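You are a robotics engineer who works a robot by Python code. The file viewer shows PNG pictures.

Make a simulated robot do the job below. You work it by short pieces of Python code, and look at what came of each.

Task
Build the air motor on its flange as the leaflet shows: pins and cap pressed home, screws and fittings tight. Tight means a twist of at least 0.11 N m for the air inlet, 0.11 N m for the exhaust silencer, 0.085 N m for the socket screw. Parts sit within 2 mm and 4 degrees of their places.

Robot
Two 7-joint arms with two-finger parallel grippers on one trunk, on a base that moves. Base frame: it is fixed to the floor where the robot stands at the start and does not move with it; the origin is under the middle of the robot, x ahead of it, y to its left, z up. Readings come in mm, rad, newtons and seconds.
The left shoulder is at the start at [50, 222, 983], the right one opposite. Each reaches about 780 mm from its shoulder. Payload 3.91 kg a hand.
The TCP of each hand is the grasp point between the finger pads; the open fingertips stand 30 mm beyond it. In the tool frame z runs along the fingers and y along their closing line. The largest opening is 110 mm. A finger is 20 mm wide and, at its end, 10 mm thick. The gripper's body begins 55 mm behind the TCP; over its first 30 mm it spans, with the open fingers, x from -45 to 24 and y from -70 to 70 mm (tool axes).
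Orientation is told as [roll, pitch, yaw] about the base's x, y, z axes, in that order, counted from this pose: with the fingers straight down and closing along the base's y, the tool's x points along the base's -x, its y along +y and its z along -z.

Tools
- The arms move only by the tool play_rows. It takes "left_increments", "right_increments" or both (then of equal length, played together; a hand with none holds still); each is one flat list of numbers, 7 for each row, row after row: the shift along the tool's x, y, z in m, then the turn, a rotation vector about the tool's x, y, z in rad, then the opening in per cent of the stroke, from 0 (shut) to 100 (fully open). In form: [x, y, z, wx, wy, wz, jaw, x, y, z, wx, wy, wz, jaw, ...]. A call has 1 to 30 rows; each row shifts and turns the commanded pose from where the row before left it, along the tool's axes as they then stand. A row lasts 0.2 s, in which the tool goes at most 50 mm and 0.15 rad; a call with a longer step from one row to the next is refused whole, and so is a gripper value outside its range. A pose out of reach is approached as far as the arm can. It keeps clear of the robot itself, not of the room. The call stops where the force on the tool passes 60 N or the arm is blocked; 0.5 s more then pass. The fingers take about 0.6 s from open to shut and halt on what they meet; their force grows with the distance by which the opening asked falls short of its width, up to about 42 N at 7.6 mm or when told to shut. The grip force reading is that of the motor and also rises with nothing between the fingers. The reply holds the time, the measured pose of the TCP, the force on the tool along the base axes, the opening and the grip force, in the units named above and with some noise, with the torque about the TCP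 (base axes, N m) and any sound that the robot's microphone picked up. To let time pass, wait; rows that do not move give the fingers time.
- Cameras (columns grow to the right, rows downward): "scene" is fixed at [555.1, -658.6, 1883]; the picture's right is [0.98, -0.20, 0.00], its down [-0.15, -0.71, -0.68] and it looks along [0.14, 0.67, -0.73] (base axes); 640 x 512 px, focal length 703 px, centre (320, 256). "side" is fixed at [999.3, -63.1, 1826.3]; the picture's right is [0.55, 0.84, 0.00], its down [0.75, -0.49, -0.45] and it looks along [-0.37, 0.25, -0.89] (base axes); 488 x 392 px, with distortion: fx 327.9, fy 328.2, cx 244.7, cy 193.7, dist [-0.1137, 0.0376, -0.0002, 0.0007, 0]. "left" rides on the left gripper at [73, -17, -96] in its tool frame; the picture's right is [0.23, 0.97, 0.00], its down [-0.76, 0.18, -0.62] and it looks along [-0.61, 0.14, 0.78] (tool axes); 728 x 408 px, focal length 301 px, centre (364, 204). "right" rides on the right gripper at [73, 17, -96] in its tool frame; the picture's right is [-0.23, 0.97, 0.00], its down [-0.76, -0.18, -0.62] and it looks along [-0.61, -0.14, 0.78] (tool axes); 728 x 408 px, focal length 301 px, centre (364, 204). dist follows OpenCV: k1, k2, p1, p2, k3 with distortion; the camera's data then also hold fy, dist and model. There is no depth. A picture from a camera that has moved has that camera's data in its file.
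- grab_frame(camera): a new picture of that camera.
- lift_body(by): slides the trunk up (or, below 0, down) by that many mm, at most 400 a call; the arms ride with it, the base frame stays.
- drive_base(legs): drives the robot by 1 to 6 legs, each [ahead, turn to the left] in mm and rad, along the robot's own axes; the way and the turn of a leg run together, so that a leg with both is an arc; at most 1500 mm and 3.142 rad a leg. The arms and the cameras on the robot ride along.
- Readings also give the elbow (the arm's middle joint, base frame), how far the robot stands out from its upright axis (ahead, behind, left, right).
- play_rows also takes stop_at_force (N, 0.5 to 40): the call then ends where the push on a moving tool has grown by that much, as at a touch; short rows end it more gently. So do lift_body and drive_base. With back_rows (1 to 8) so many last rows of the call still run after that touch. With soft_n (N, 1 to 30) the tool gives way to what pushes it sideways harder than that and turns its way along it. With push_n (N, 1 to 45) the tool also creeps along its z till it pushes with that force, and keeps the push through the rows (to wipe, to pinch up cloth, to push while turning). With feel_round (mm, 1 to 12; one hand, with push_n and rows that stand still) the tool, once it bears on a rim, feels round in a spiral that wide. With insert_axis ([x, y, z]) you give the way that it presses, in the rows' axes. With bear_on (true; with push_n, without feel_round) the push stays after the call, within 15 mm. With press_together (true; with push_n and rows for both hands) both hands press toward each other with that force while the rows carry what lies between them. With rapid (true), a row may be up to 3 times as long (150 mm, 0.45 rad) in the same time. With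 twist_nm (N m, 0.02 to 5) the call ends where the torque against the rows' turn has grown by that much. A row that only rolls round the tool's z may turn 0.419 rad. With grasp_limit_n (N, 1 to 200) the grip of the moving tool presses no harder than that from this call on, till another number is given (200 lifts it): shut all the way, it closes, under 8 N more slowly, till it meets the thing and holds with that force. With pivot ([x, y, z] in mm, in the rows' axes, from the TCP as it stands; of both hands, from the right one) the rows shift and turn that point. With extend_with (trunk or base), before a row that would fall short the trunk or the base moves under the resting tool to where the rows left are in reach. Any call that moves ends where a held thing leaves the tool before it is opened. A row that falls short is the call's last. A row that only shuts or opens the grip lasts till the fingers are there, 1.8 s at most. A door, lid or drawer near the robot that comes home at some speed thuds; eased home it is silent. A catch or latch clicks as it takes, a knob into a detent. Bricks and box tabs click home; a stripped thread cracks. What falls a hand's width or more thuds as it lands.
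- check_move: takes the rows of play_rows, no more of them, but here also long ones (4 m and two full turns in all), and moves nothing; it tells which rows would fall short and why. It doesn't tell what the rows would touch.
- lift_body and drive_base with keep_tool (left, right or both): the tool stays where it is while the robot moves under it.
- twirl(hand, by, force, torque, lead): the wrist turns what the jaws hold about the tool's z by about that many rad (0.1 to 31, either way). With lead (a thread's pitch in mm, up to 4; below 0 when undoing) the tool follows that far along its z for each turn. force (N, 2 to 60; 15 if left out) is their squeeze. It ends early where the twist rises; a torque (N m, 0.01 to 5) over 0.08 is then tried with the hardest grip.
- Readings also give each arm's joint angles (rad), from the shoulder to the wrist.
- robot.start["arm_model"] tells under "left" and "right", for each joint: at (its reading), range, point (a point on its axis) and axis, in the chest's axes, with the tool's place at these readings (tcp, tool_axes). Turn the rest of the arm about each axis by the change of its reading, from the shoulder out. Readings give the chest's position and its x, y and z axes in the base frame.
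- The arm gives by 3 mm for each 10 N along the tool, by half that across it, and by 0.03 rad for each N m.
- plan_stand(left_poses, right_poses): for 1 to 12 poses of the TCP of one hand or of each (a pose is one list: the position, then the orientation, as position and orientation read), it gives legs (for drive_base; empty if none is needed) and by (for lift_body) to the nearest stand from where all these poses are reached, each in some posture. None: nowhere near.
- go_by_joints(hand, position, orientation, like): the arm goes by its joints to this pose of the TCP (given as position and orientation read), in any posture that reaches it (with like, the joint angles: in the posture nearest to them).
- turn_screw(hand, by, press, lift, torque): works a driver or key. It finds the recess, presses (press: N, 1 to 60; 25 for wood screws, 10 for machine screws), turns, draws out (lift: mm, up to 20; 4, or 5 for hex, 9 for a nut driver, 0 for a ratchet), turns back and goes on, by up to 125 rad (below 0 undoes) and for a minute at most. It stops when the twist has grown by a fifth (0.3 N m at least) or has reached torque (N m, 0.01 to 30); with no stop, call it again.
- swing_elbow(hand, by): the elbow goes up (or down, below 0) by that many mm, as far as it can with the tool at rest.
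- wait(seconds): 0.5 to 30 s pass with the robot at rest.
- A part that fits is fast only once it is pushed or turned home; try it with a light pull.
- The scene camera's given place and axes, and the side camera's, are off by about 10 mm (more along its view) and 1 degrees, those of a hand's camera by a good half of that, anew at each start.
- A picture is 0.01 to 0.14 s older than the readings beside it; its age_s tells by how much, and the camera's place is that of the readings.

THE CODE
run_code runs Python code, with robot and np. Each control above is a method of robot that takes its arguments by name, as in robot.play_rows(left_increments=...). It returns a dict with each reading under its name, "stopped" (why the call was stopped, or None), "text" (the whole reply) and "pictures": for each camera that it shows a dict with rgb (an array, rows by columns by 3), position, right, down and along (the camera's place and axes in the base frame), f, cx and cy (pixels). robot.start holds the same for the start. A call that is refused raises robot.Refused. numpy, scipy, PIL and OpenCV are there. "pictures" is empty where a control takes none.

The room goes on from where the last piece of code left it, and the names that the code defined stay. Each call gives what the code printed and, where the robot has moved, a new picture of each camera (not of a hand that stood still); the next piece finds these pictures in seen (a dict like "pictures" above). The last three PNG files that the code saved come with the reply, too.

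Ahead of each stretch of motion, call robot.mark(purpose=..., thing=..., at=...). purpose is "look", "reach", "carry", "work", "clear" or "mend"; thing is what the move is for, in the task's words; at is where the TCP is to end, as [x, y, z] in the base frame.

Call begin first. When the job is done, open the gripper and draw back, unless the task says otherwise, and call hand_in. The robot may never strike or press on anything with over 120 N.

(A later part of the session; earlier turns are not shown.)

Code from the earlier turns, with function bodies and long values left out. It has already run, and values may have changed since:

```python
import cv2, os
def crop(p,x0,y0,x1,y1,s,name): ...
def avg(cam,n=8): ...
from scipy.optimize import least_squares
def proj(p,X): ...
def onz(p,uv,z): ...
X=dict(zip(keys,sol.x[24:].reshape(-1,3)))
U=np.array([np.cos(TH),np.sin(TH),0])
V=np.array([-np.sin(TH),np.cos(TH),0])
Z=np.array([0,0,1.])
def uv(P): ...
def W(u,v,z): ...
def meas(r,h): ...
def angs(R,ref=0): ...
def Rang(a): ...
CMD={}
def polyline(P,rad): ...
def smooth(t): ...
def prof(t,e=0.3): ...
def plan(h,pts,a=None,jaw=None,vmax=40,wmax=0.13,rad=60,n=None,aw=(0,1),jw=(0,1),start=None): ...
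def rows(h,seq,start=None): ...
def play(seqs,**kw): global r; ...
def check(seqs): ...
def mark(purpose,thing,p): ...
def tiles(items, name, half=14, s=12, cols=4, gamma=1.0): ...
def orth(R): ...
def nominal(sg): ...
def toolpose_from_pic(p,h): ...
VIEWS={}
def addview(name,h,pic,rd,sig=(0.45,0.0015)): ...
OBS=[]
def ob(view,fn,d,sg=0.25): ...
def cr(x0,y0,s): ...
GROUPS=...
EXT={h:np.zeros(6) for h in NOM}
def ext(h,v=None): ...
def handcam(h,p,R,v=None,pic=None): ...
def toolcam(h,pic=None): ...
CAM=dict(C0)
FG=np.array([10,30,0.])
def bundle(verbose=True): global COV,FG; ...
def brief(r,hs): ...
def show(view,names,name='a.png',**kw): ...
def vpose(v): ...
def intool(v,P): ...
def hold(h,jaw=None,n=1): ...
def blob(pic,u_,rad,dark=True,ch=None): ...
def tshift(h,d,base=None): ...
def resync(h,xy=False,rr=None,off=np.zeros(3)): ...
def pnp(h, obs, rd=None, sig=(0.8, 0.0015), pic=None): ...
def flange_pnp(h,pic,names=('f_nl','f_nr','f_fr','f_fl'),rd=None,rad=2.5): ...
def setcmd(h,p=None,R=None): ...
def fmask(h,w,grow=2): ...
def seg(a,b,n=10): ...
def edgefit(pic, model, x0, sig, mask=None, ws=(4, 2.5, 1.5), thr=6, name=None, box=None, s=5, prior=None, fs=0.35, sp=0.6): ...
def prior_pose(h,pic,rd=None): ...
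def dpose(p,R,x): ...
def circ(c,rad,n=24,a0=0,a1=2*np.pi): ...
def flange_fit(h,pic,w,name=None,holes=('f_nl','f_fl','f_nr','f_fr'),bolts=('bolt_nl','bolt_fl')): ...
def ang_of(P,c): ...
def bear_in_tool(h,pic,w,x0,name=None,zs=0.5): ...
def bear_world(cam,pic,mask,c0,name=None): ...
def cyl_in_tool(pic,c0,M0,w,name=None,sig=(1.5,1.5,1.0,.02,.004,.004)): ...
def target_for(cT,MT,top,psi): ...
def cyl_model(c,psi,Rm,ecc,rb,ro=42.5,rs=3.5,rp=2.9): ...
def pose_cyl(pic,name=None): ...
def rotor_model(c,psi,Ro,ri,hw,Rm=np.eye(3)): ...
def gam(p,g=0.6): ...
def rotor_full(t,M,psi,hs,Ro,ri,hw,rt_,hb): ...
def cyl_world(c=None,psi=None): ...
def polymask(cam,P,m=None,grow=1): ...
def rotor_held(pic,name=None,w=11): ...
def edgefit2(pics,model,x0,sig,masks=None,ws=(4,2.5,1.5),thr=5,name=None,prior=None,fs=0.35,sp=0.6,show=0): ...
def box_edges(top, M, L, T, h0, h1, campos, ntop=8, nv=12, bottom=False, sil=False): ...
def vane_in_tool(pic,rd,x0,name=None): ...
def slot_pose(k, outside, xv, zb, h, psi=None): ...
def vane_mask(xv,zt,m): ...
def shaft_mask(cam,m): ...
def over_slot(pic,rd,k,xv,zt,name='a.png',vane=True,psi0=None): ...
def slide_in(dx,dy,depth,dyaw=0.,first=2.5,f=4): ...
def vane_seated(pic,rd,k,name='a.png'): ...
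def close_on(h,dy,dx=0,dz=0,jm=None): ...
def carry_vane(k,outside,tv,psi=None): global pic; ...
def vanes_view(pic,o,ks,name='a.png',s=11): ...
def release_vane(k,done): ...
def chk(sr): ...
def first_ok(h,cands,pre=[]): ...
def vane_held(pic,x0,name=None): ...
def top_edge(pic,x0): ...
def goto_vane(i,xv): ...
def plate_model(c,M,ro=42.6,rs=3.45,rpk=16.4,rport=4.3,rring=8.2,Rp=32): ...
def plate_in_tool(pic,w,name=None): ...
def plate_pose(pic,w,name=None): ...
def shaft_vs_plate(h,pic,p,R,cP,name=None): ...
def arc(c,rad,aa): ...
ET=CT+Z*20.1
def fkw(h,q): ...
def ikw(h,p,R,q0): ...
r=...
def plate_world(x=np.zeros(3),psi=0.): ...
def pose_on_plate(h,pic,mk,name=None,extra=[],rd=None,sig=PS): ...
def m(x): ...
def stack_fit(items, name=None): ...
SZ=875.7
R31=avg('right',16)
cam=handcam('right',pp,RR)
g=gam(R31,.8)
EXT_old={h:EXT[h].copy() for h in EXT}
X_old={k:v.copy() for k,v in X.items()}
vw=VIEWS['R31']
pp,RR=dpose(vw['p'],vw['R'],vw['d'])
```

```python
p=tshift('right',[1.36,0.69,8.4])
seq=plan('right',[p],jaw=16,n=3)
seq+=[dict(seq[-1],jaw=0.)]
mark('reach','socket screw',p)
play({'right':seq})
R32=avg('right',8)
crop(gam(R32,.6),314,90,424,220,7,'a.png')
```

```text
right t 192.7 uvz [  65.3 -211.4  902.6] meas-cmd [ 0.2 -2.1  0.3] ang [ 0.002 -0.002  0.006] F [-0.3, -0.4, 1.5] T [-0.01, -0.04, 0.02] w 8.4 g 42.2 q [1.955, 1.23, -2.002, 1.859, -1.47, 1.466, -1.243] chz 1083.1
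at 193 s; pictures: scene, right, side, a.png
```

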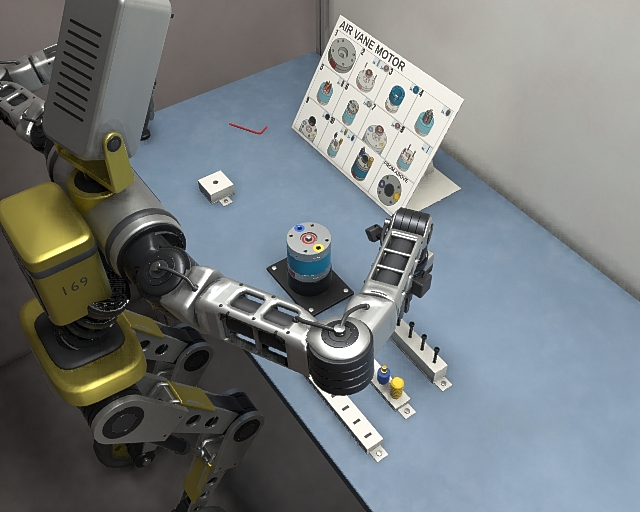

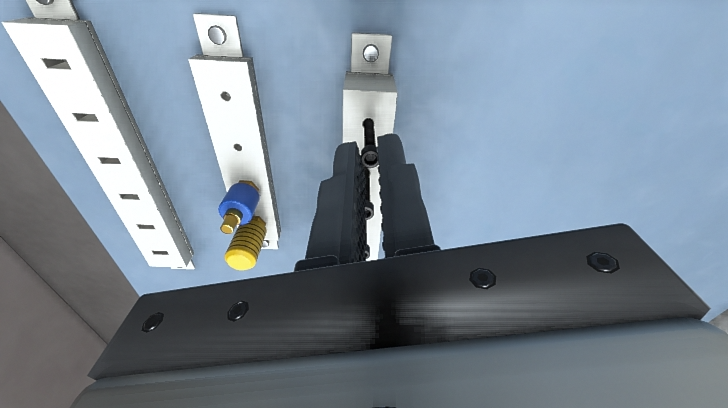

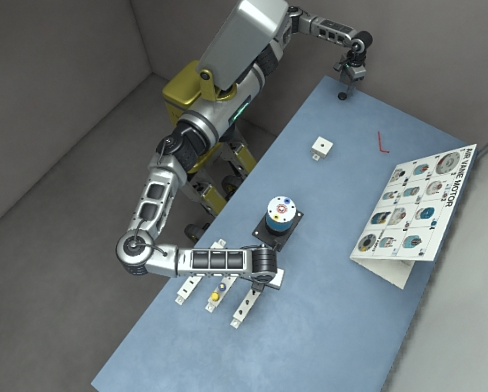

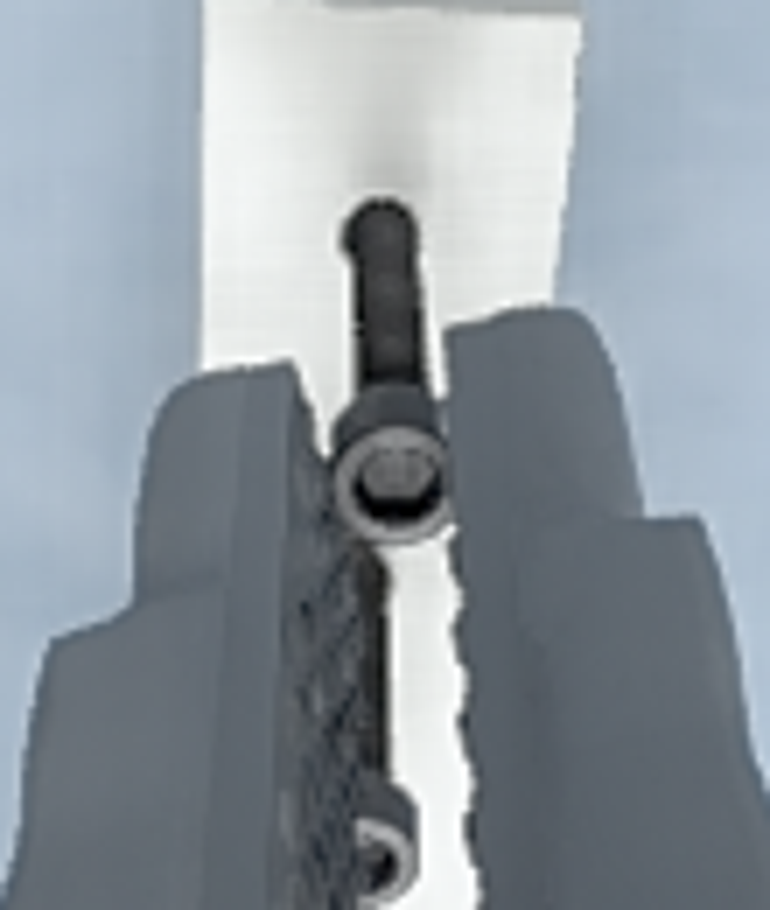

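```python
def track(picA,camA,picB,camB,keys,half=9):
    # subpixel template tracking of known points from A to B
    out={}
    a=cv2.cvtColor(picA['rgb'],cv2.COLOR_RGB2GRAY).astype(np.float32); b=cv2.cvtColor(picB['rgb'],cv2.COLOR_RGB2GRAY).astype(np.float32)
    for k,P in keys.items():
        P=np.array(P,float); qa=proj(camA,P)[0]; qb=proj(camB,P)[0]
        # homography of the horizontal plane through P
        G=np.array([P+U*i+V*j for i,j in((-5,-5),(5,-5),(5,5),(-5,5))])
        H=cv2.getPerspectiveTransform((proj(camA,G)-.5).astype(np.float32),(proj(camB,G)-.5).astype(np.float32))
        aw=cv2.warpPerspective(a,H,(728,408),flags=cv2.INTER_CUBIC)
        s=8; S=half+5
        if not(S<qb[0]<728-S and S<qb[1]<408-S): continue
        def patch(im,q,h): 
            yy,xx=np.mgrid[-h*s:h*s+1,-h*s:h*s+1]/s
            return cv2.remap(im,(q[0]-.5+xx).astype(np.float32),(q[1]-.5+yy).astype(np.float32),cv2.INTER_CUBIC)
        m=cv2.matchTemplate(patch(b,qb,S),patch(aw,qb,half),cv2.TM_CCOEFF_NORMED); _,mx,_,loc=cv2.minMaxLoc(m)
        out[k]=(P,qb+(np.array(loc)/s-5),mx)
    return out
def pose_track(h,pic,refs,rd=None,sig=(1.,.0015),minc=0.85,verbose=True):
    p0,R0_=prior_pose(h,pic,rd); cb=handcam(h,p0,R0_); T=[]
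    for picA,camA,keys in refs: T+=[(k,)+v for k,v in track(picA,camA,pic,cb,keys).items() if v[2]>minc]
    P=np.array([t[1] for t in T]); Q=np.array([t[2] for t in T])
    f=lambda x: np.r_[(proj(handcam(h,*dpose(p0,R0_,x)),P)-Q).ravel()/0.25,x[:3]/sig[0],x[3:]/sig[1]]
    so=least_squares(f,np.zeros(6),x_scale=[1,1,1,.002,.002,.002],loss='soft_l1',f_scale=2)
    if verbose: print('track',so.x.round(4),[(t[0],round(t[3],2),(e*0.25).round(1).tolist()) for t,e in zip(T,so.fun[:-6].reshape(-1,2))])
    return dpose(p0,R0_,so.x)
c31=CAM['R31']
RK={k:X[k] for k in ['sbL','sr_fl','sr_nl','pbL','pr_fl','pr_nl']}
RK['ph1']=onz(c31,(231,91.5),811); RK['ph2']=onz(c31,(242,142),811); RK['vs1']=onz(c31,(66,59),820); RK['vs3']=onz(c31,(116,155),820)
RK['blu']=X['blu']; RK['yel']=X['yel']
REF_RACK=[(R31,c31,RK)]
pp,RR=pose_track('right',R32,REF_RACK); print(uv(pp),angs(RR,-1.3),(X['s1']-pp)@RR)
TCR=toolcam('right')
def head_in_tool(pic,z,name=None,x0=(0,0)):
    TC=toolcam('right')
    def m(x): return TC,[circ([x[0],x[1],z],4.75,40),circ([x[0],x[1],z],3.1,24)]
    x,sdv,info=edgefit(pic,m,x0,[2,2],None,name=name,ws=(3,1.5,1)); print('head',x,info); return x
head_in_tool(gam(R32,.6),((X['s1']-pp)@RR)[2],'a.png')
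```

```text
track [-0.364 -0.095 -0.256  0.001  0.001  0.001] [('sbL', 0.95, [-0.1, -0.3]), ('sr_fl', 0.99, [0.5, 0.1]), ('sr_nl', 0.99, [-0.1, 0.0]), ('pbL', 0.97, [-0.0, 0.1]), ('pr_fl', 0.98, [-0.3, 0.1]), ('pr_nl', 0.99, [0.0, 0.2]), ('ph1', 0.99, [0.2, -0.0]), ('ph2', 0.98, [-0.1, -0.1]), ('vs1', 0.99, [-0.1, 0.1]), ('vs3', 0.99, [0.0, -0.0]), ('blu', 0.94, [-0.1, -0.1]), ('yel', 0.99, [0.1, -0.3])]
[  65.687 -211.426  901.83 ] [-1.296 -0.002  0.005] [ 0.789 -0.731 26.144]
head [0.442 0.16 ] [(31, 0.43, 0.46), (23, -0.07, 0.14)]
at 193 s; pictures: a.png
```

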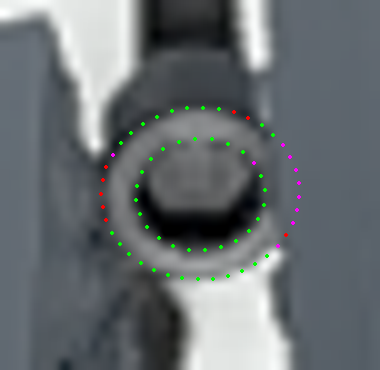

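```python
HOLE={k:np.r_[X['f_'+k][:2],ET[2]] for k in('nl','fl','nr','fr')}
BIAS=np.array([-1.4,-0.5,0])
c=CMD['right']['p']
p=HOLE['nl']+0.2*U-0.3*V+Z*(102+6)-BIAS
seq=plan('right',[c+Z*36],n=4)
seq=plan('right',[c+Z*75, np.r_[(c+(p-c)*0.55)[:2],1062], p+Z*24, p],rad=30,n=16)
print(np.array([uv(s['p']) for s in seq]).round(0).tolist())
seq+=[seq[-1]]*2
seq=first_ok('right',[('a',seq)])
mark('carry','socket screw',HOLE['nl']+Z*42)
play({'right':seq})
R33=avg('right',12)
crop(gam(R33,.9),284,20,444,190,6,'a.png')
```

```text
[[65.0, -209.0, 906.0], [65.0, -209.0, 915.0], [65.0, -209.0, 932.0], [65.0, -209.0, 955.0], [61.0, -198.0, 982.0], [53.0, -174.0, 1001.0], [44.0, -149.0, 1017.0], [35.0, -123.0, 1034.0], [26.0, -98.0, 1051.0], [16.0, -70.0, 1061.0], [5.0, -40.0, 1062.0], [-5.0, -12.0, 1062.0], [-12.0, 10.0, 1061.0], [-17.0, 22.0, 1051.0], [-17.0, 23.0, 1042.0], [-17.0, 23.0, 1038.0]]
path a 18
right t 196.4 uvz [ -17.6   21.5 1038.6] meas-cmd [-0.7 -1.4  0.3] ang [ 0.002 -0.002  0.005] F [-0.5, -0.7, -0.3] T [0.01, 0.05, -0.01] w 8.4 g 42.1 q [2.215, 0.684, -1.759, 2.082, -1.031, 1.534, -0.497] chz 1084.4
>> None {'left_mean force': [0.07, 0.31, -0.31], 'right_mean force': [0.32, -0.21, -0.19]}
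at 196 s; pictures: scene, right, side, a.png
```

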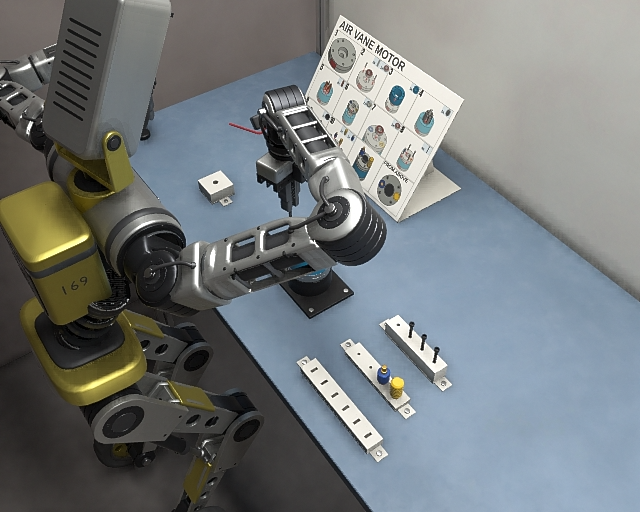

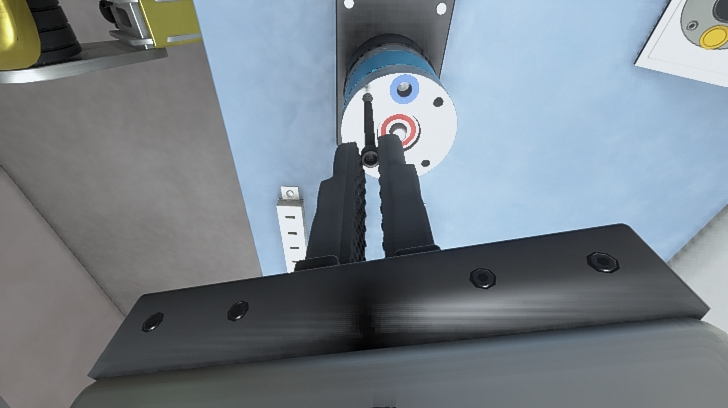

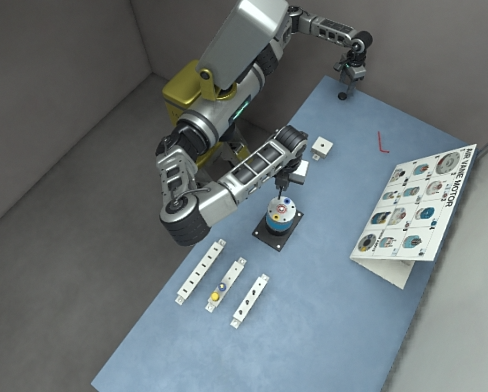

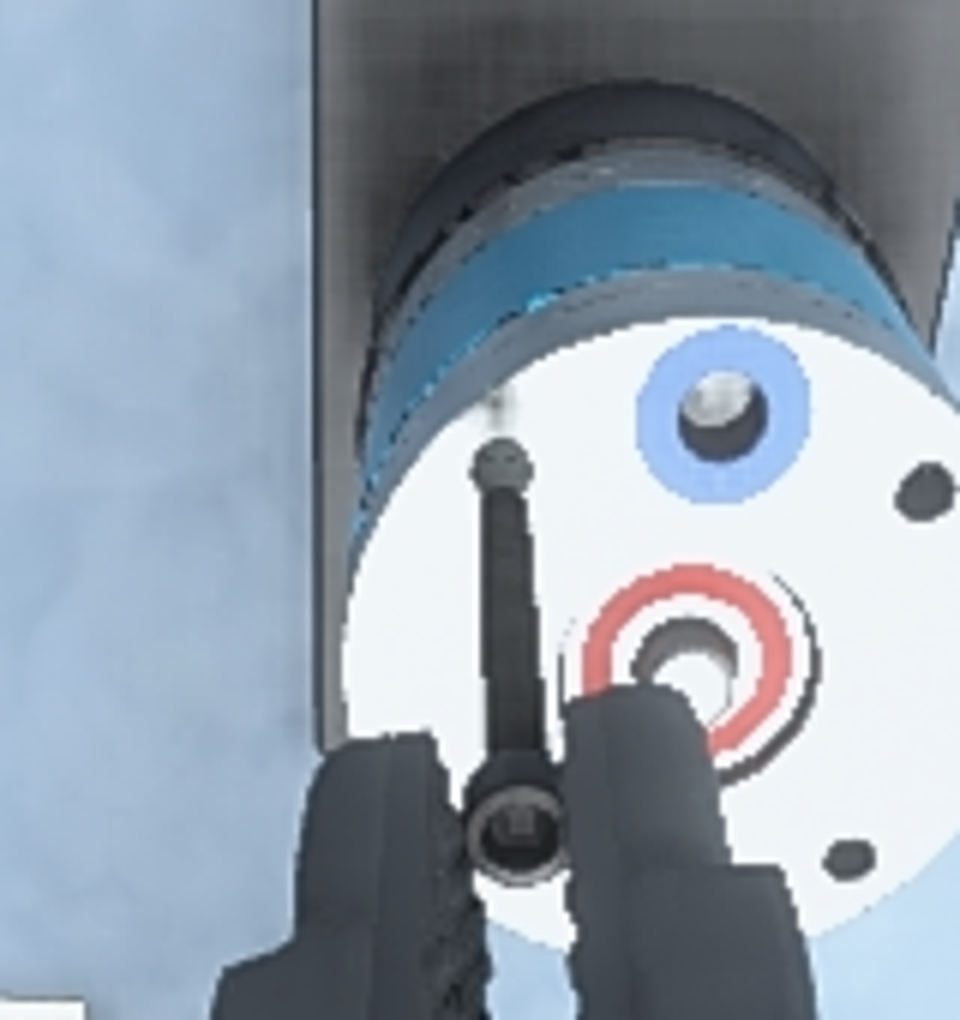

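```python
TCR=toolcam('right')
def screwmask(h,w,z0=26,L=76):
    TC=toolcam(h); P=np.vstack([circ([0,0,z],3.6,12)[0] for z in (z0,z0+L+2)])
    return polymask(TC,P,fmask(h,w),1)
mk=screwmask('right',8.4)
ex=[circ(X[b],4.37) for b in ('bolt_nl','bolt_fl')]
pp,RR,dps=pose_on_plate('right',R33,mk,'a.png')
print(uv(pp),angs(RR,-1.3),'hole in tool',(HOLE['nl']-pp)@RR)
print('hole px',proj(handcam('right',pp,RR),HOLE['nl']))
for z in (94,98,102): print(z,proj(TCR,[0.44,0.16,z]))
g=gam(R33,.7)
tiles([(g,(367.8,100),'tip'),(g,(369,125),'mid'),(g,(370.5,155),'head')],'b.png',half=12,s=18,cols=3)
head_in_tool(gam(R33,.6),26.14)
```

```text
pose [-0.416  0.969 -0.524  0.001  0.     0.    -0.001] [(219, 0.23)]
[ -17.594   22.447 1037.955] [-1.296 -0.002  0.004] hole in tool [  0.818  -1.16  107.691]
hole px [[367.499  98.596]]
94 [[369.672 106.186]]
98 [[369.615 103.917]]
102 [[369.559 101.716]]
head [ 0.38  -0.034] [(26, 0.28, 0.3), (24, -0.1, 0.12)]
at 196 s; pictures: a.png, b.png
```

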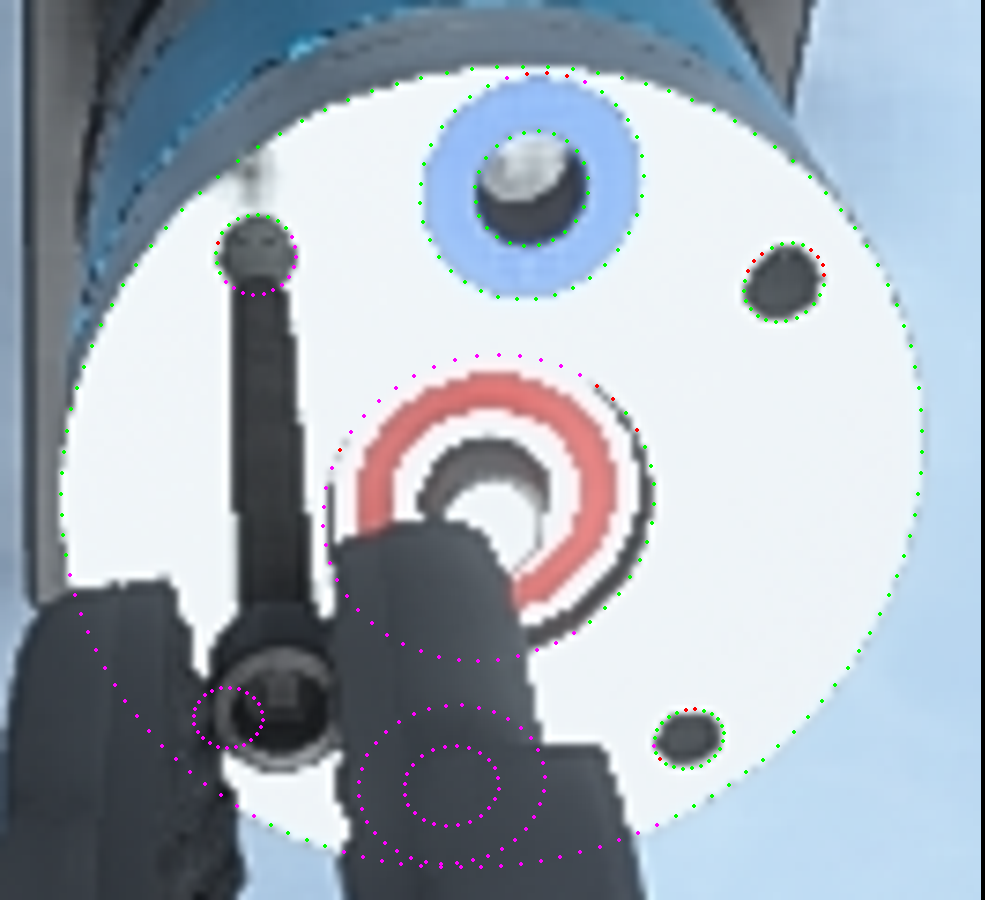

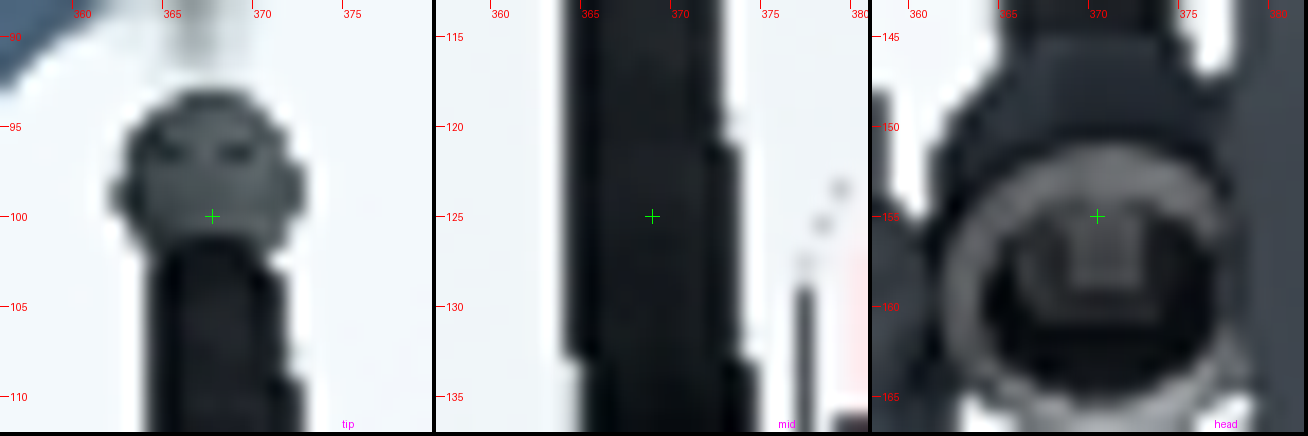

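```python
def screw_down(h,pp,RR,hole,tip,head,extra=3.0,f=3.5):
    c=CMD[h]; tipw=pp+RR@np.array(tip); headw=pp+RR@np.array(head)
    d0=(hole-tipw); gap=-d0[2]; d1=(hole-headw); print('tip corr',uv(pp+d0)[:2]-uv(pp)[:2],'head corr',uv(pp+d1)[:2]-uv(pp)[:2],'gap',gap)
    dep=[-gap+2.5,-gap/2+0.5,-2,0,2,5,10,15,19,22,26,31,36,41,46,51,55,57.5,59.5,61,62,60.2+extra]
    if gap<7: dep=dep[1:]
    seq=[]
    for s_ in dep:
        w=np.clip((s_-8)/45,0,1); d=d0*(1-w)+d1*w
        seq.append(dict(c,p=np.r_[c['p'][:2]+d[:2],c['p'][2]-gap-s_]))
    return seq
hole=HOLE['nl']+0.0
pp0=pp+0.4*U-0.55*V  # true pose, as the plate sits off the flange axis
seq=screw_down('right',pp0,RR,hole+0.3*U-0.4*V,[0.55,-1.0,97.1],[0.4,0,26.1])
mark('carry','socket screw',seq[-1]['p'])
play({'right':seq},stop_at_force=3.5)
print(r['text'])
R34=avg('right',8)
crop(gam(R34,.9),284,60,484,240,5,'a.png')
```

```text
tip corr [-0.297  0.399] head corr [-1.102  0.503] gap 10.590391019058416
right t 201.2 uvz [-18.6  21.9 968.2] meas-cmd [-0.6 -1.5  3.7] ang [ 0.002 -0.002  0.005] F [0.9, 0.3, 0.5] T [0.02, -0.01, -0.01] w 8.4 g 41.8 q [2.1, 0.684, -1.866, 2.185, -1.208, 1.386, -0.433] chz 1084.9
>> stopped in row 21 (right hand): the force on the tool changed by as much as was asked; the commanded pose now lies on the row's line, as far along as the tool got {'stopped in row 21 (right hand)': "the force on the tool changed by as much as was asked; the commanded pose now lies on the row's line, as far along as the tool got"}
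t: 201.2
left_position: [417.6, 814.3, 890.2]
left_orientation: [0.007, 0.002, 1.298]
left_contact_force: [0.5, -0.1, -0.4]
left_ft_torque: [-0.05, -0.02, 0.0]
left_width: 54.5
left_finger_force: 0.1
left_joint angles: [2.157, 1.833, -2.054, 1.936, -1.676, 1.71, -2.117]
left_elbow: [150.2, 720.3, 1045.5]
right_position: [695.1, 265.3, 968.2]
right_orientation: [0.005, 0.002, -0.9]
right_contact_force: [0.9, 0.3, 0.5]
right_ft_torque: [0.02, -0.01, -0.01]
right_width: 8.4
right_finger_force: 41.8
right_joint angles: [2.1, 0.684, -1.866, 2.185, -1.208, 1.386, -0.433]
right_elbow: [743.6, -15.8, 1203.5]
right joints allow a turn about the tool's z of: [3.84, -2.618]
trunk travel left (down, up): [-327.0, 155.0]
robot x, y, heading: [348.4, 241.8, 0.403]
stands out: [388.0, 293.0, 568.0, 461.0]
chest position: [347.3, 244.4, 1084.9]
chest axes: [[0.919, 0.3943, 0.0], [-0.3943, 0.919, 0.0], [0.0, 0.0, 1.0]]
stopped in row 21 (right hand): the force on the tool changed by as much as was asked; the commanded pose now lies on the row's line, as far along as the tool got
at 201 s; pictures: scene, right, side, a.png
```

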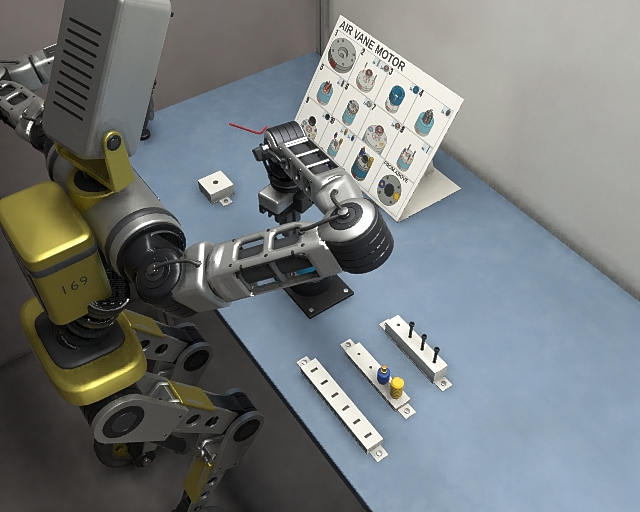

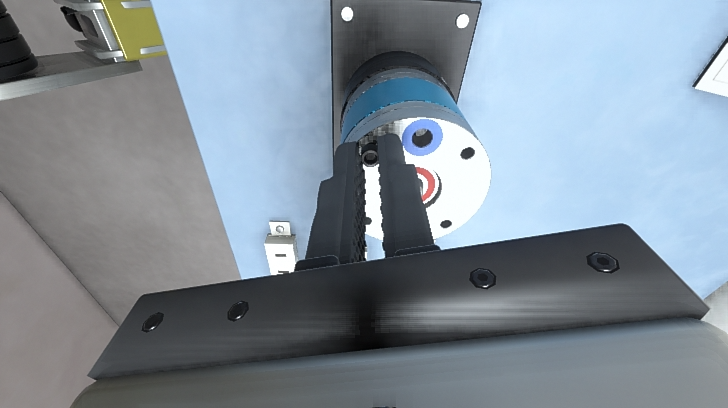

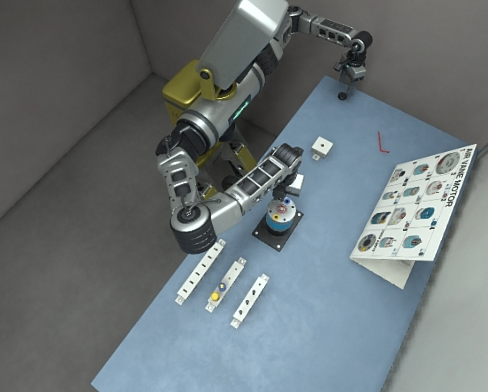

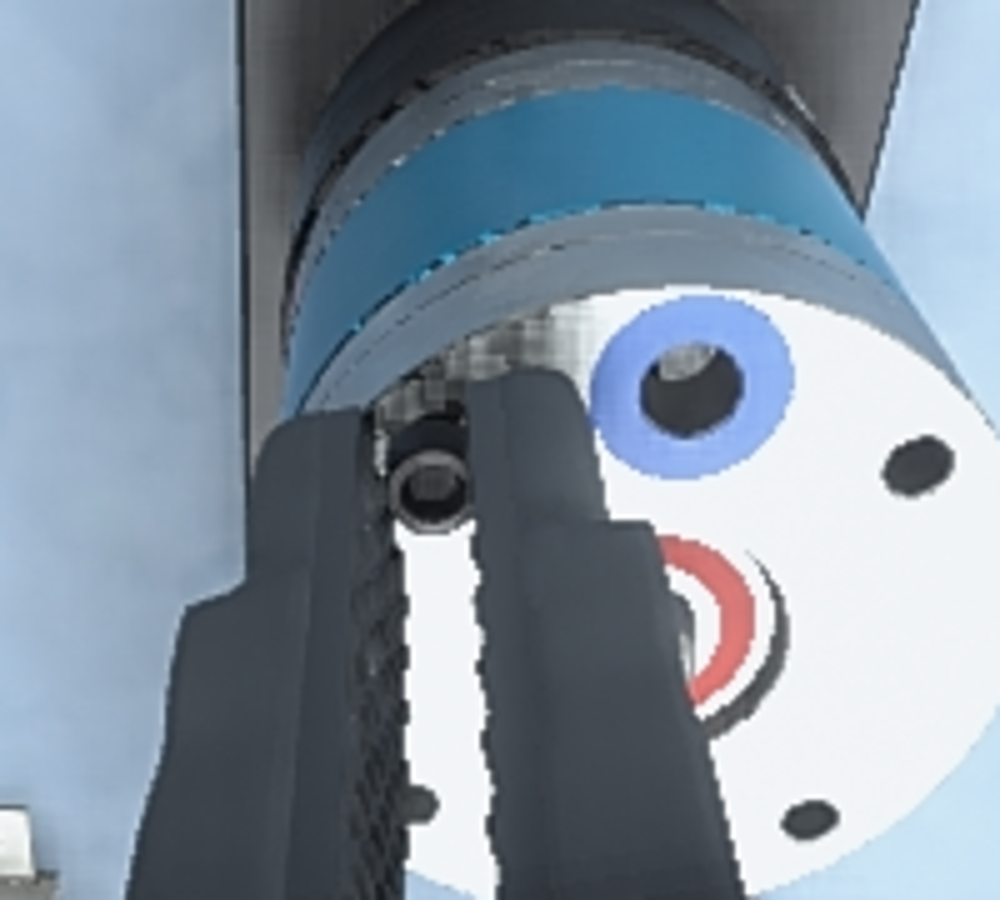

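```python
x=stack_fit([('right',R34,r,['bolt_nl','bolt_fl'])],'a.png')
pt,Rt=dpose(*prior_pose('right',R34,r),x[6:12]); hd=head_in_tool(gam(R34,.6),26.14)
print(uv(pt),uv(pt+Rt@np.r_[hd,26.14]),uv(HOLE['nl']),uv(CMD['right']['p']))
```

```text
plate offset u,v,z,psi,R [ 0.165 -0.467  0.011 -0.003 43.047] [0.158 0.16  0.098 0.003 0.083] [(264, 0.26)]
head [0.877 0.075] [(29, 0.31, 0.41), (24, -0.11, 0.11)]
[-18.985  22.43  966.769] [-19.019  23.361 940.631] [-18.632  23.27  930.263] [-18.049  23.391 964.473]
at 201 s; pictures: a.png
```

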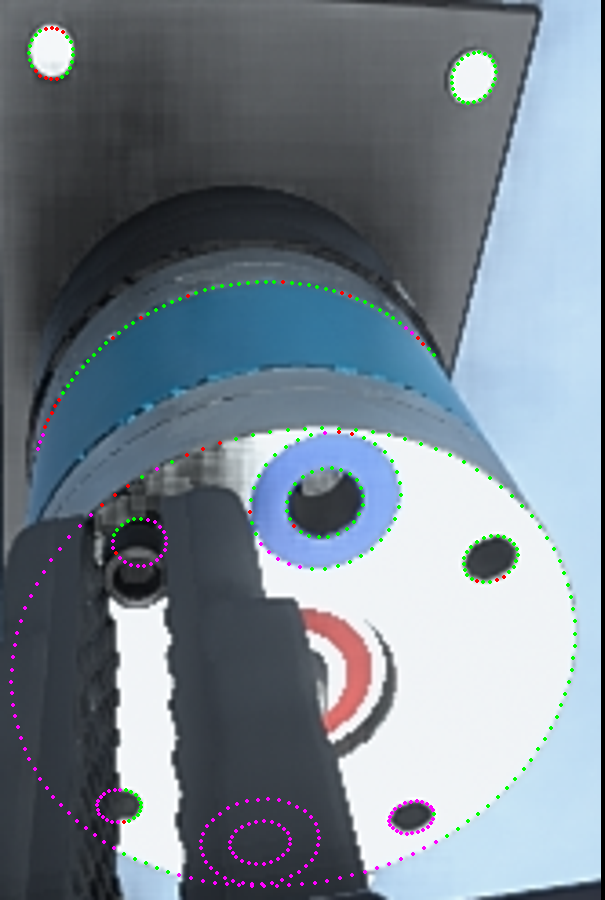

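```python
CMD['right']['p'][2]=967.3
c=CMD['right']['p'].copy()
mark('clear','socket screw',c+Z*25)
play({'right':hold('right',20,1)})
BR=np.array([0.,0,0])+0.6*U-2.1*V-0.5*Z   # settled (true - commanded) at the rack
p=X['s2'].copy(); p[2]=SZ+30+4; p=p-BR
seq=plan('right',[c+Z*32, W(52,-175,985), np.r_[p[:2],945], p],jaw=20,rad=30)
seq+=[seq[-1]]*2
seq=first_ok('right',[('a',seq)])
print(np.array([uv(s['p']) for s in seq]).round(0).tolist())
mark('reach','socket screw',p-Z*10)
play({'right':seq})
R35=avg('right',8)
pp,RR=pose_track('right',R35,REF_RACK); t2=(X['s2']-pp)@RR; print(uv(pp),angs(RR,-1.3),t2)
head_in_tool(gam(R35,.6),t2[2],'a.png',t2[:2])
```

```text
right t 201.7 uvz [-18.7  21.9 968.2] meas-cmd [-0.7 -1.5  0.9] ang [ 0.002 -0.002  0.005] F [1.1, 0.8, 0.6] T [0.01, -0.01, 0.03] w 22.3 g 0.0 q [2.1, 0.684, -1.866, 2.185, -1.208, 1.386, -0.433] chz 1084.9
>> None {'left_mean force': [-0.01, -0.1, 0.23], 'right_mean force': [-0.09, 0.38, -0.03]}
path a 15
[[-18.0, 23.0, 972.0], [-17.0, 22.0, 986.0], [-11.0, 3.0, 997.0], [0.0, -29.0, 996.0], [13.0, -64.0, 993.0], [25.0, -99.0, 990.0], [38.0, -134.0, 988.0], [49.0, -169.0, 983.0], [57.0, -203.0, 968.0], [62.0, -230.0, 950.0], [64.0, -242.0, 929.0], [64.0, -243.0, 915.0], [64.0, -243.0, 910.0], [64.0, -243.0, 910.0], [64.0, -243.0, 910.0]]
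right t 204.8 uvz [  63.1 -243.2  908. ] meas-cmd [-1.1 -0.6 -2.2] ang [ 0.002 -0.002  0.005] F [0.1, 0.9, -0.5] T [0.0, -0.01, 0.02] w 22.3 g 0.1 q [1.969, 1.29, -2.004, 1.81, -1.477, 1.494, -1.346] chz 1088.1
>> None {'left_mean force': [-0.27, -0.02, 0.26], 'right_mean force': [-0.35, -0.22, 0.28]}
track [ 0.017 -0.585 -0.378  0.001  0.001 -0.001] [('sr_fl', 0.98, [0.1, 0.1]), ('sr_nl', 0.98, [-0.4, 0.0]), ('ph1', 0.99, [-0.0, -0.0]), ('ph2', 0.99, [-0.1, -0.0]), ('vs3', 0.99, [-0.1, -0.4]), ('blu', 0.91, [0.1, 0.1]), ('yel', 0.98, [0.5, 0.1])]
[  63.53  -244.129  908.036] [-1.297 -0.002  0.004] [-0.983  0.918 32.358]
head [-1.561  0.676] [(36, 0.09, 0.21), (22, 0.05, 0.19)]
at 205 s; pictures: scene, right, side, a.png
```

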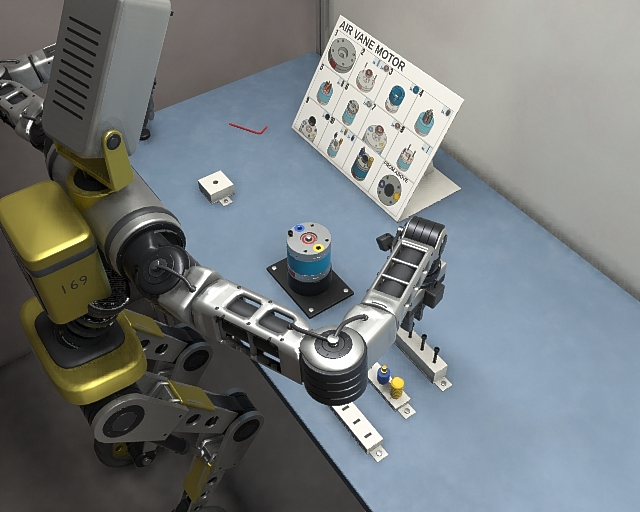

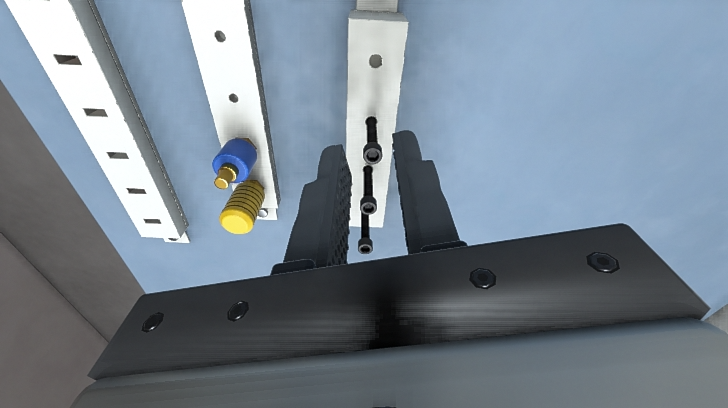

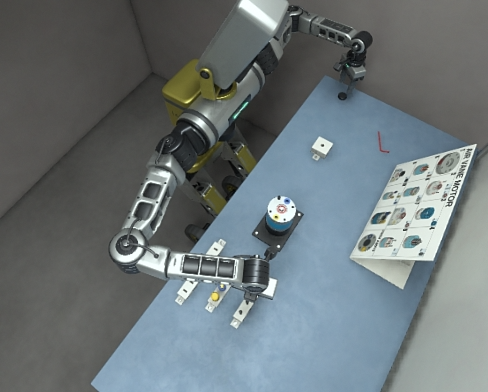

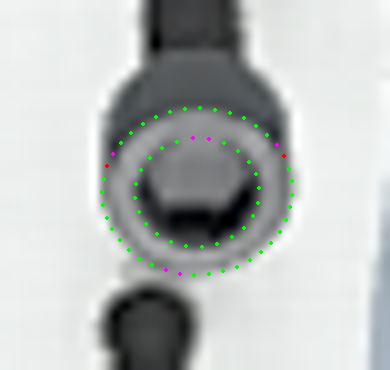

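```python
p=CMD['right']['p']+0.2*U-0.5*V; p[2]=900.5
seq=plan('right',[p],jaw=16,n=3)
seq+=[dict(seq[-1],jaw=0.)]
mark('reach','socket screw',p)
play({'right':seq})
R36=avg('right',8)
pp,RR=pose_track('right',R36,REF_RACK); t2=(X['s2']-pp)@RR; print(uv(pp),angs(RR,-1.3),t2)
HD=np.r_[head_in_tool(gam(R36,.6),t2[2],'a.png',(t2[0],0)),t2[2]]
```

```text
right t 206.2 uvz [  63.  -245.4  902.3] meas-cmd [-1.4 -2.3  1.8] ang [ 0.002 -0.002  0.005] F [-0.8, -0.6, 0.9] T [0.03, -0.03, -0.02] w 8.5 g 42.3 q [1.953, 1.29, -2.009, 1.81, -1.485, 1.473, -1.344] chz 1088.1
track [ 0.185  0.789 -0.638  0.001  0.    -0.001] [('sr_fl', 0.97, [0.2, 0.1]), ('sr_nl', 0.98, [-0.6, 0.0]), ('ph1', 0.99, [0.0, 0.1]), ('ph2', 0.99, [0.1, -0.0]), ('vs3', 0.98, [-0.2, -0.3]), ('blu', 0.94, [0.0, -0.0]), ('yel', 0.97, [0.4, 0.1])]
[  63.793 -244.042  900.714] [-1.298 -0.003  0.005] [-1.015  0.666 25.034]
head [-1.62   0.047] [(28, 0.35, 0.35), (22, 0.02, 0.18)]
at 206 s; pictures: scene, right, side, a.png
```

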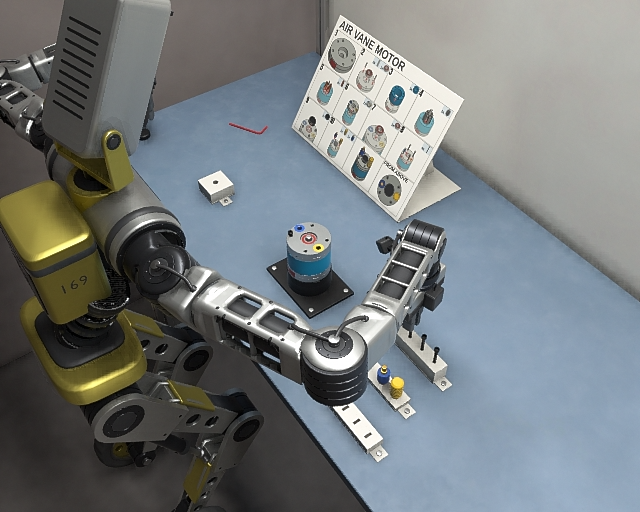

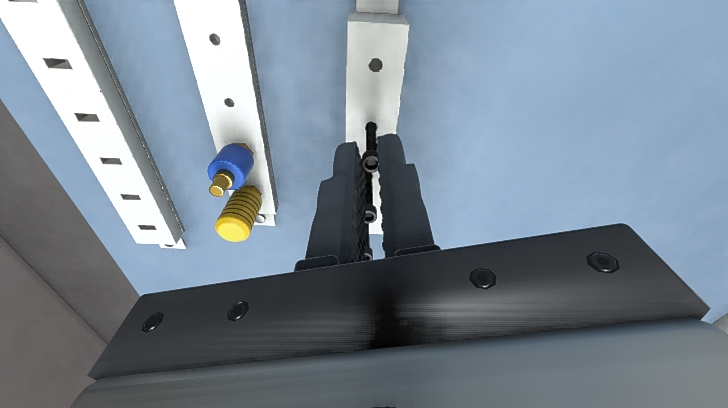

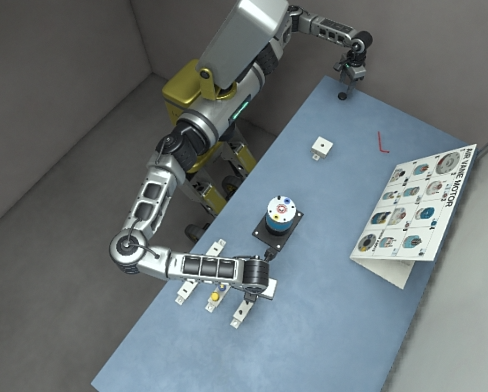

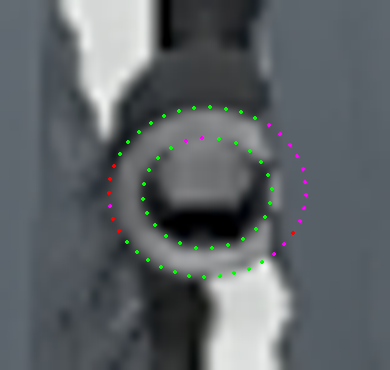

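```python
def carry_screw(k,HD,hover=7):
    c=CMD['right']['p']; Rr=Rang(CMD['right']['a'])
    p=HOLE[k]+0.1*U-0.3*V-Rr@np.array([HD[0]+0.3,0,0])+Z*(HD[2]+71+hover)-(-0.6*U-1.1*V)
    seq=plan('right',[c+Z*75, np.r_[(c+(p-c)*0.55)[:2],p[2]+22], p+Z*22, p],rad=30,n=16)
    seq+=[seq[-1]]*2
    seq=first_ok('right',[('a',seq)])
    mark('carry','socket screw',HOLE[k]+Z*37)
    play({'right':seq})
def look_screw(k,HD):
    global pp,RR,PIC,xs
    PIC=avg('right',12)
    mk=screwmask('right',r['right_width'],HD[2],73)
    pp,RR,dps=pose_on_plate('right',PIC,mk,'a.png')
    print(uv(pp),angs(RR,-1.3),'hole in tool',(HOLE[k]-pp)@RR,'px',proj(handcam('right',pp,RR),HOLE[k]))
    # shank edges
    TC=toolcam('right')
    def m(x):
        a=np.array([HD[0]+0.3,x[0],HD[2]]); b=np.array([HD[0]+0.3,x[1],HD[2]+71]); o=[]
        e=np.cross(b-a,a-TC['position']); e/=np.linalg.norm(e)
        for sg in(-1,1): o.append(seg(a+(b-a)*0.25+sg*x[2]*e,a+(b-a)*0.92+sg*x[2]*e,30))
        return TC,o
    xs,sdv,info=edgefit(PIC,m,[0,0,2.75],[0.3,2,.3],None,ws=(3,2,1.2)); print('shank y head, y tip, r',xs,info)
    tp=np.array([HD[0]+0.3,xs[1],HD[2]+71]); q=proj(TC,tp)[0]; print('tip px',q,'end row',proj(TC,tp+[2.75,0,0])[0][1])
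    g=gam(PIC,.7); tiles([(g,q,'tip'),(g,proj(TC,HD)[0],'head')],'b.png',half=12,s=20,cols=2)
    print(head_in_tool(gam(PIC,.6),HD[2],None,HD[:2]))
carry_screw('fl',HD); look_screw('fl',HD)
```

```text
path a 18
right t 209.9 uvz [  30.4   24.5 1034.6] meas-cmd [-0.6 -0.6  1.3] ang [0.002 0.001 0.001] F [-0.9, -0.4, -0.4] T [-0.02, -0.01, -0.02] w 8.5 g 42.4 q [2.157, 0.625, -1.798, 1.913, -1.087, 1.539, -0.611] chz 1087.6
>> None {'left_mean force': [0.12, -0.12, 0.05], 'right_mean force': [-0.06, 0.49, -0.35]}
pose [-0.942  0.501 -0.956  0.001  0.    -0.     0.002] [(213, 0.21)]
[  30.058   25.151 1032.844] [-1.298 -0.     0.001] hole in tool [ -2.185  -0.073 102.58 ] px [[370.043 105.191]]
shank y head, y tip, r [0.078 0.242 2.78 ] [(30, -0.0, 0.15), (30, 0.01, 0.02)]
tip px [370.331 107.536] end row 103.55531921038958
head [-1.649  0.009] [(24, 0.34, 0.34), (24, -0.11, 0.16)]
[-1.649  0.009]
at 210 s; pictures: scene, right, side, a.png, b.png
```

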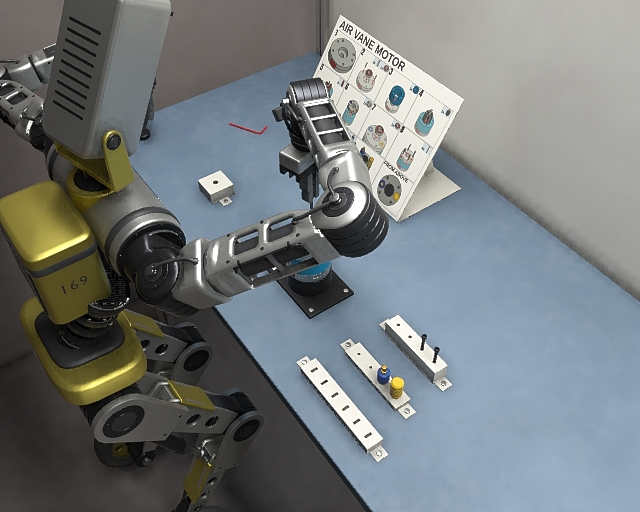

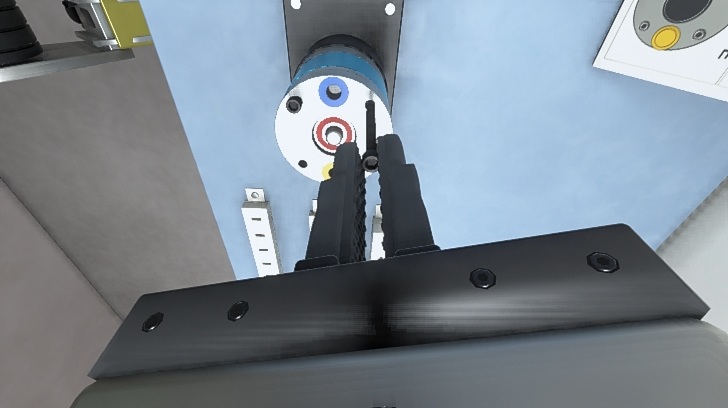

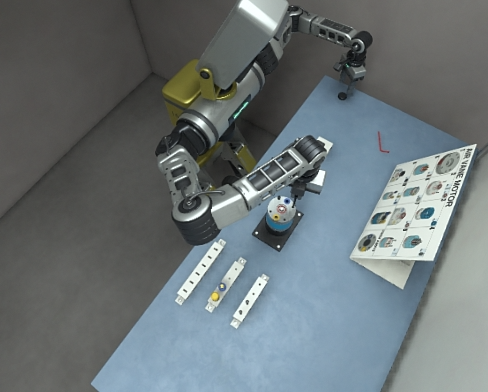

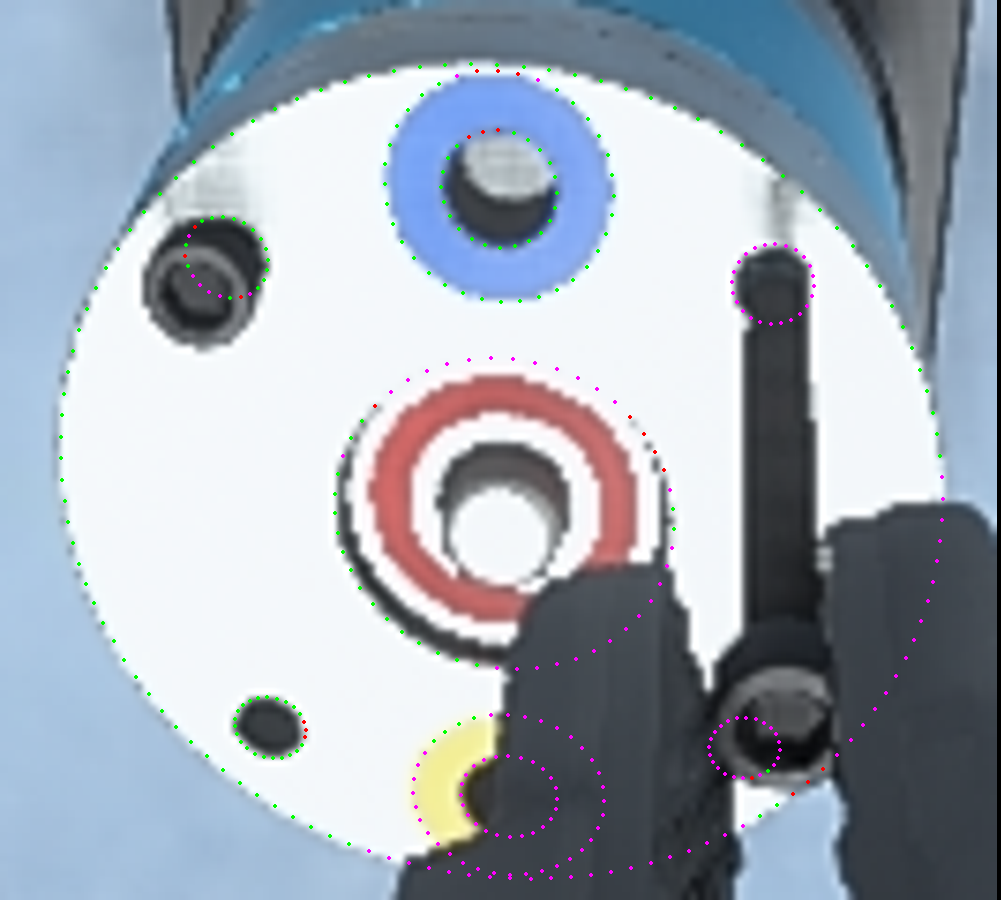

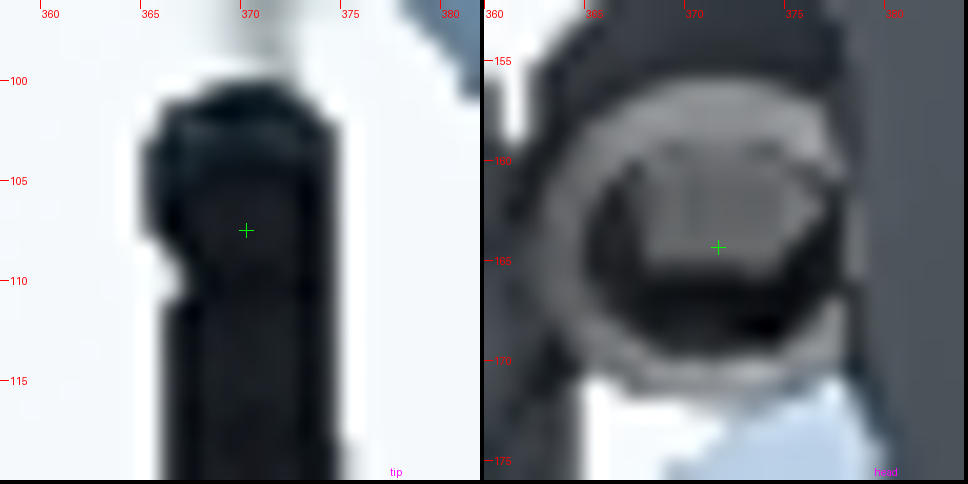

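```python
seq=screw_down('right',pp,RR,HOLE['fl']-0.1*U+0.15*V,[-1.45,0.24,96.0],[-1.4,0,25.0],extra=2.5)
mark('carry','socket screw',seq[-1]['p'])
play({'right':seq},stop_at_force=3.5)
def after_screw(k,HD,bolts=['bolt_nl','bolt_fl']):
    global PIC,pt,Rt
    PIC=avg('right',8)
    x=stack_fit([('right',PIC,r,bolts)],'a.png')
    pt,Rt=dpose(*prior_pose('right',PIC,r),x[6:12]); hd=head_in_tool(gam(PIC,.6),HD[2],None,HD[:2])
    print('tcp',uv(pt),'head',uv(pt+Rt@np.r_[hd,HD[2]]),'hole',uv(HOLE[k]),'cmd',uv(CMD['right']['p']))
after_screw('fl',HD)
```

```text
tip corr [-0.195 -0.64 ] head corr [ 0.129 -0.598] gap 6.580790386035005
right t 212.5 uvz [  30.4   22.3 1007.2] meas-cmd [-0.8 -2.2 43.2] ang [0.002 0.002 0.001] F [0.8, 0.3, -0.8] T [0.02, -0.01, 0.0] w 8.5 g 42.2 q [2.129, 0.632, -1.843, 1.953, -1.133, 1.478, -0.599] chz 1085.7
>> stopped in row 10 (right hand): the force on the tool changed by as much as was asked; the commanded pose now lies on the row's line, as far along as the tool got {'stopped in row 10 (right hand)': "the force on the tool changed by as much as was asked; the commanded pose now lies on the row's line, as far along as the tool got"}
plate offset u,v,z,psi,R [ 0.544 -0.681  0.01  -0.002 43.174] [0.157 0.154 0.098 0.002 0.083] [(301, 0.22)]
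head [-1.631 -0.062] [(26, 0.45, 0.45), (24, -0.08, 0.11)]
tcp [  30.732   23.306 1006.566] head [ 31.167  21.689 981.536] hole [ 30.692  23.064 930.263] cmd [ 31.167  24.538 964.016]
at 212 s; pictures: scene, right, side, a.png
```

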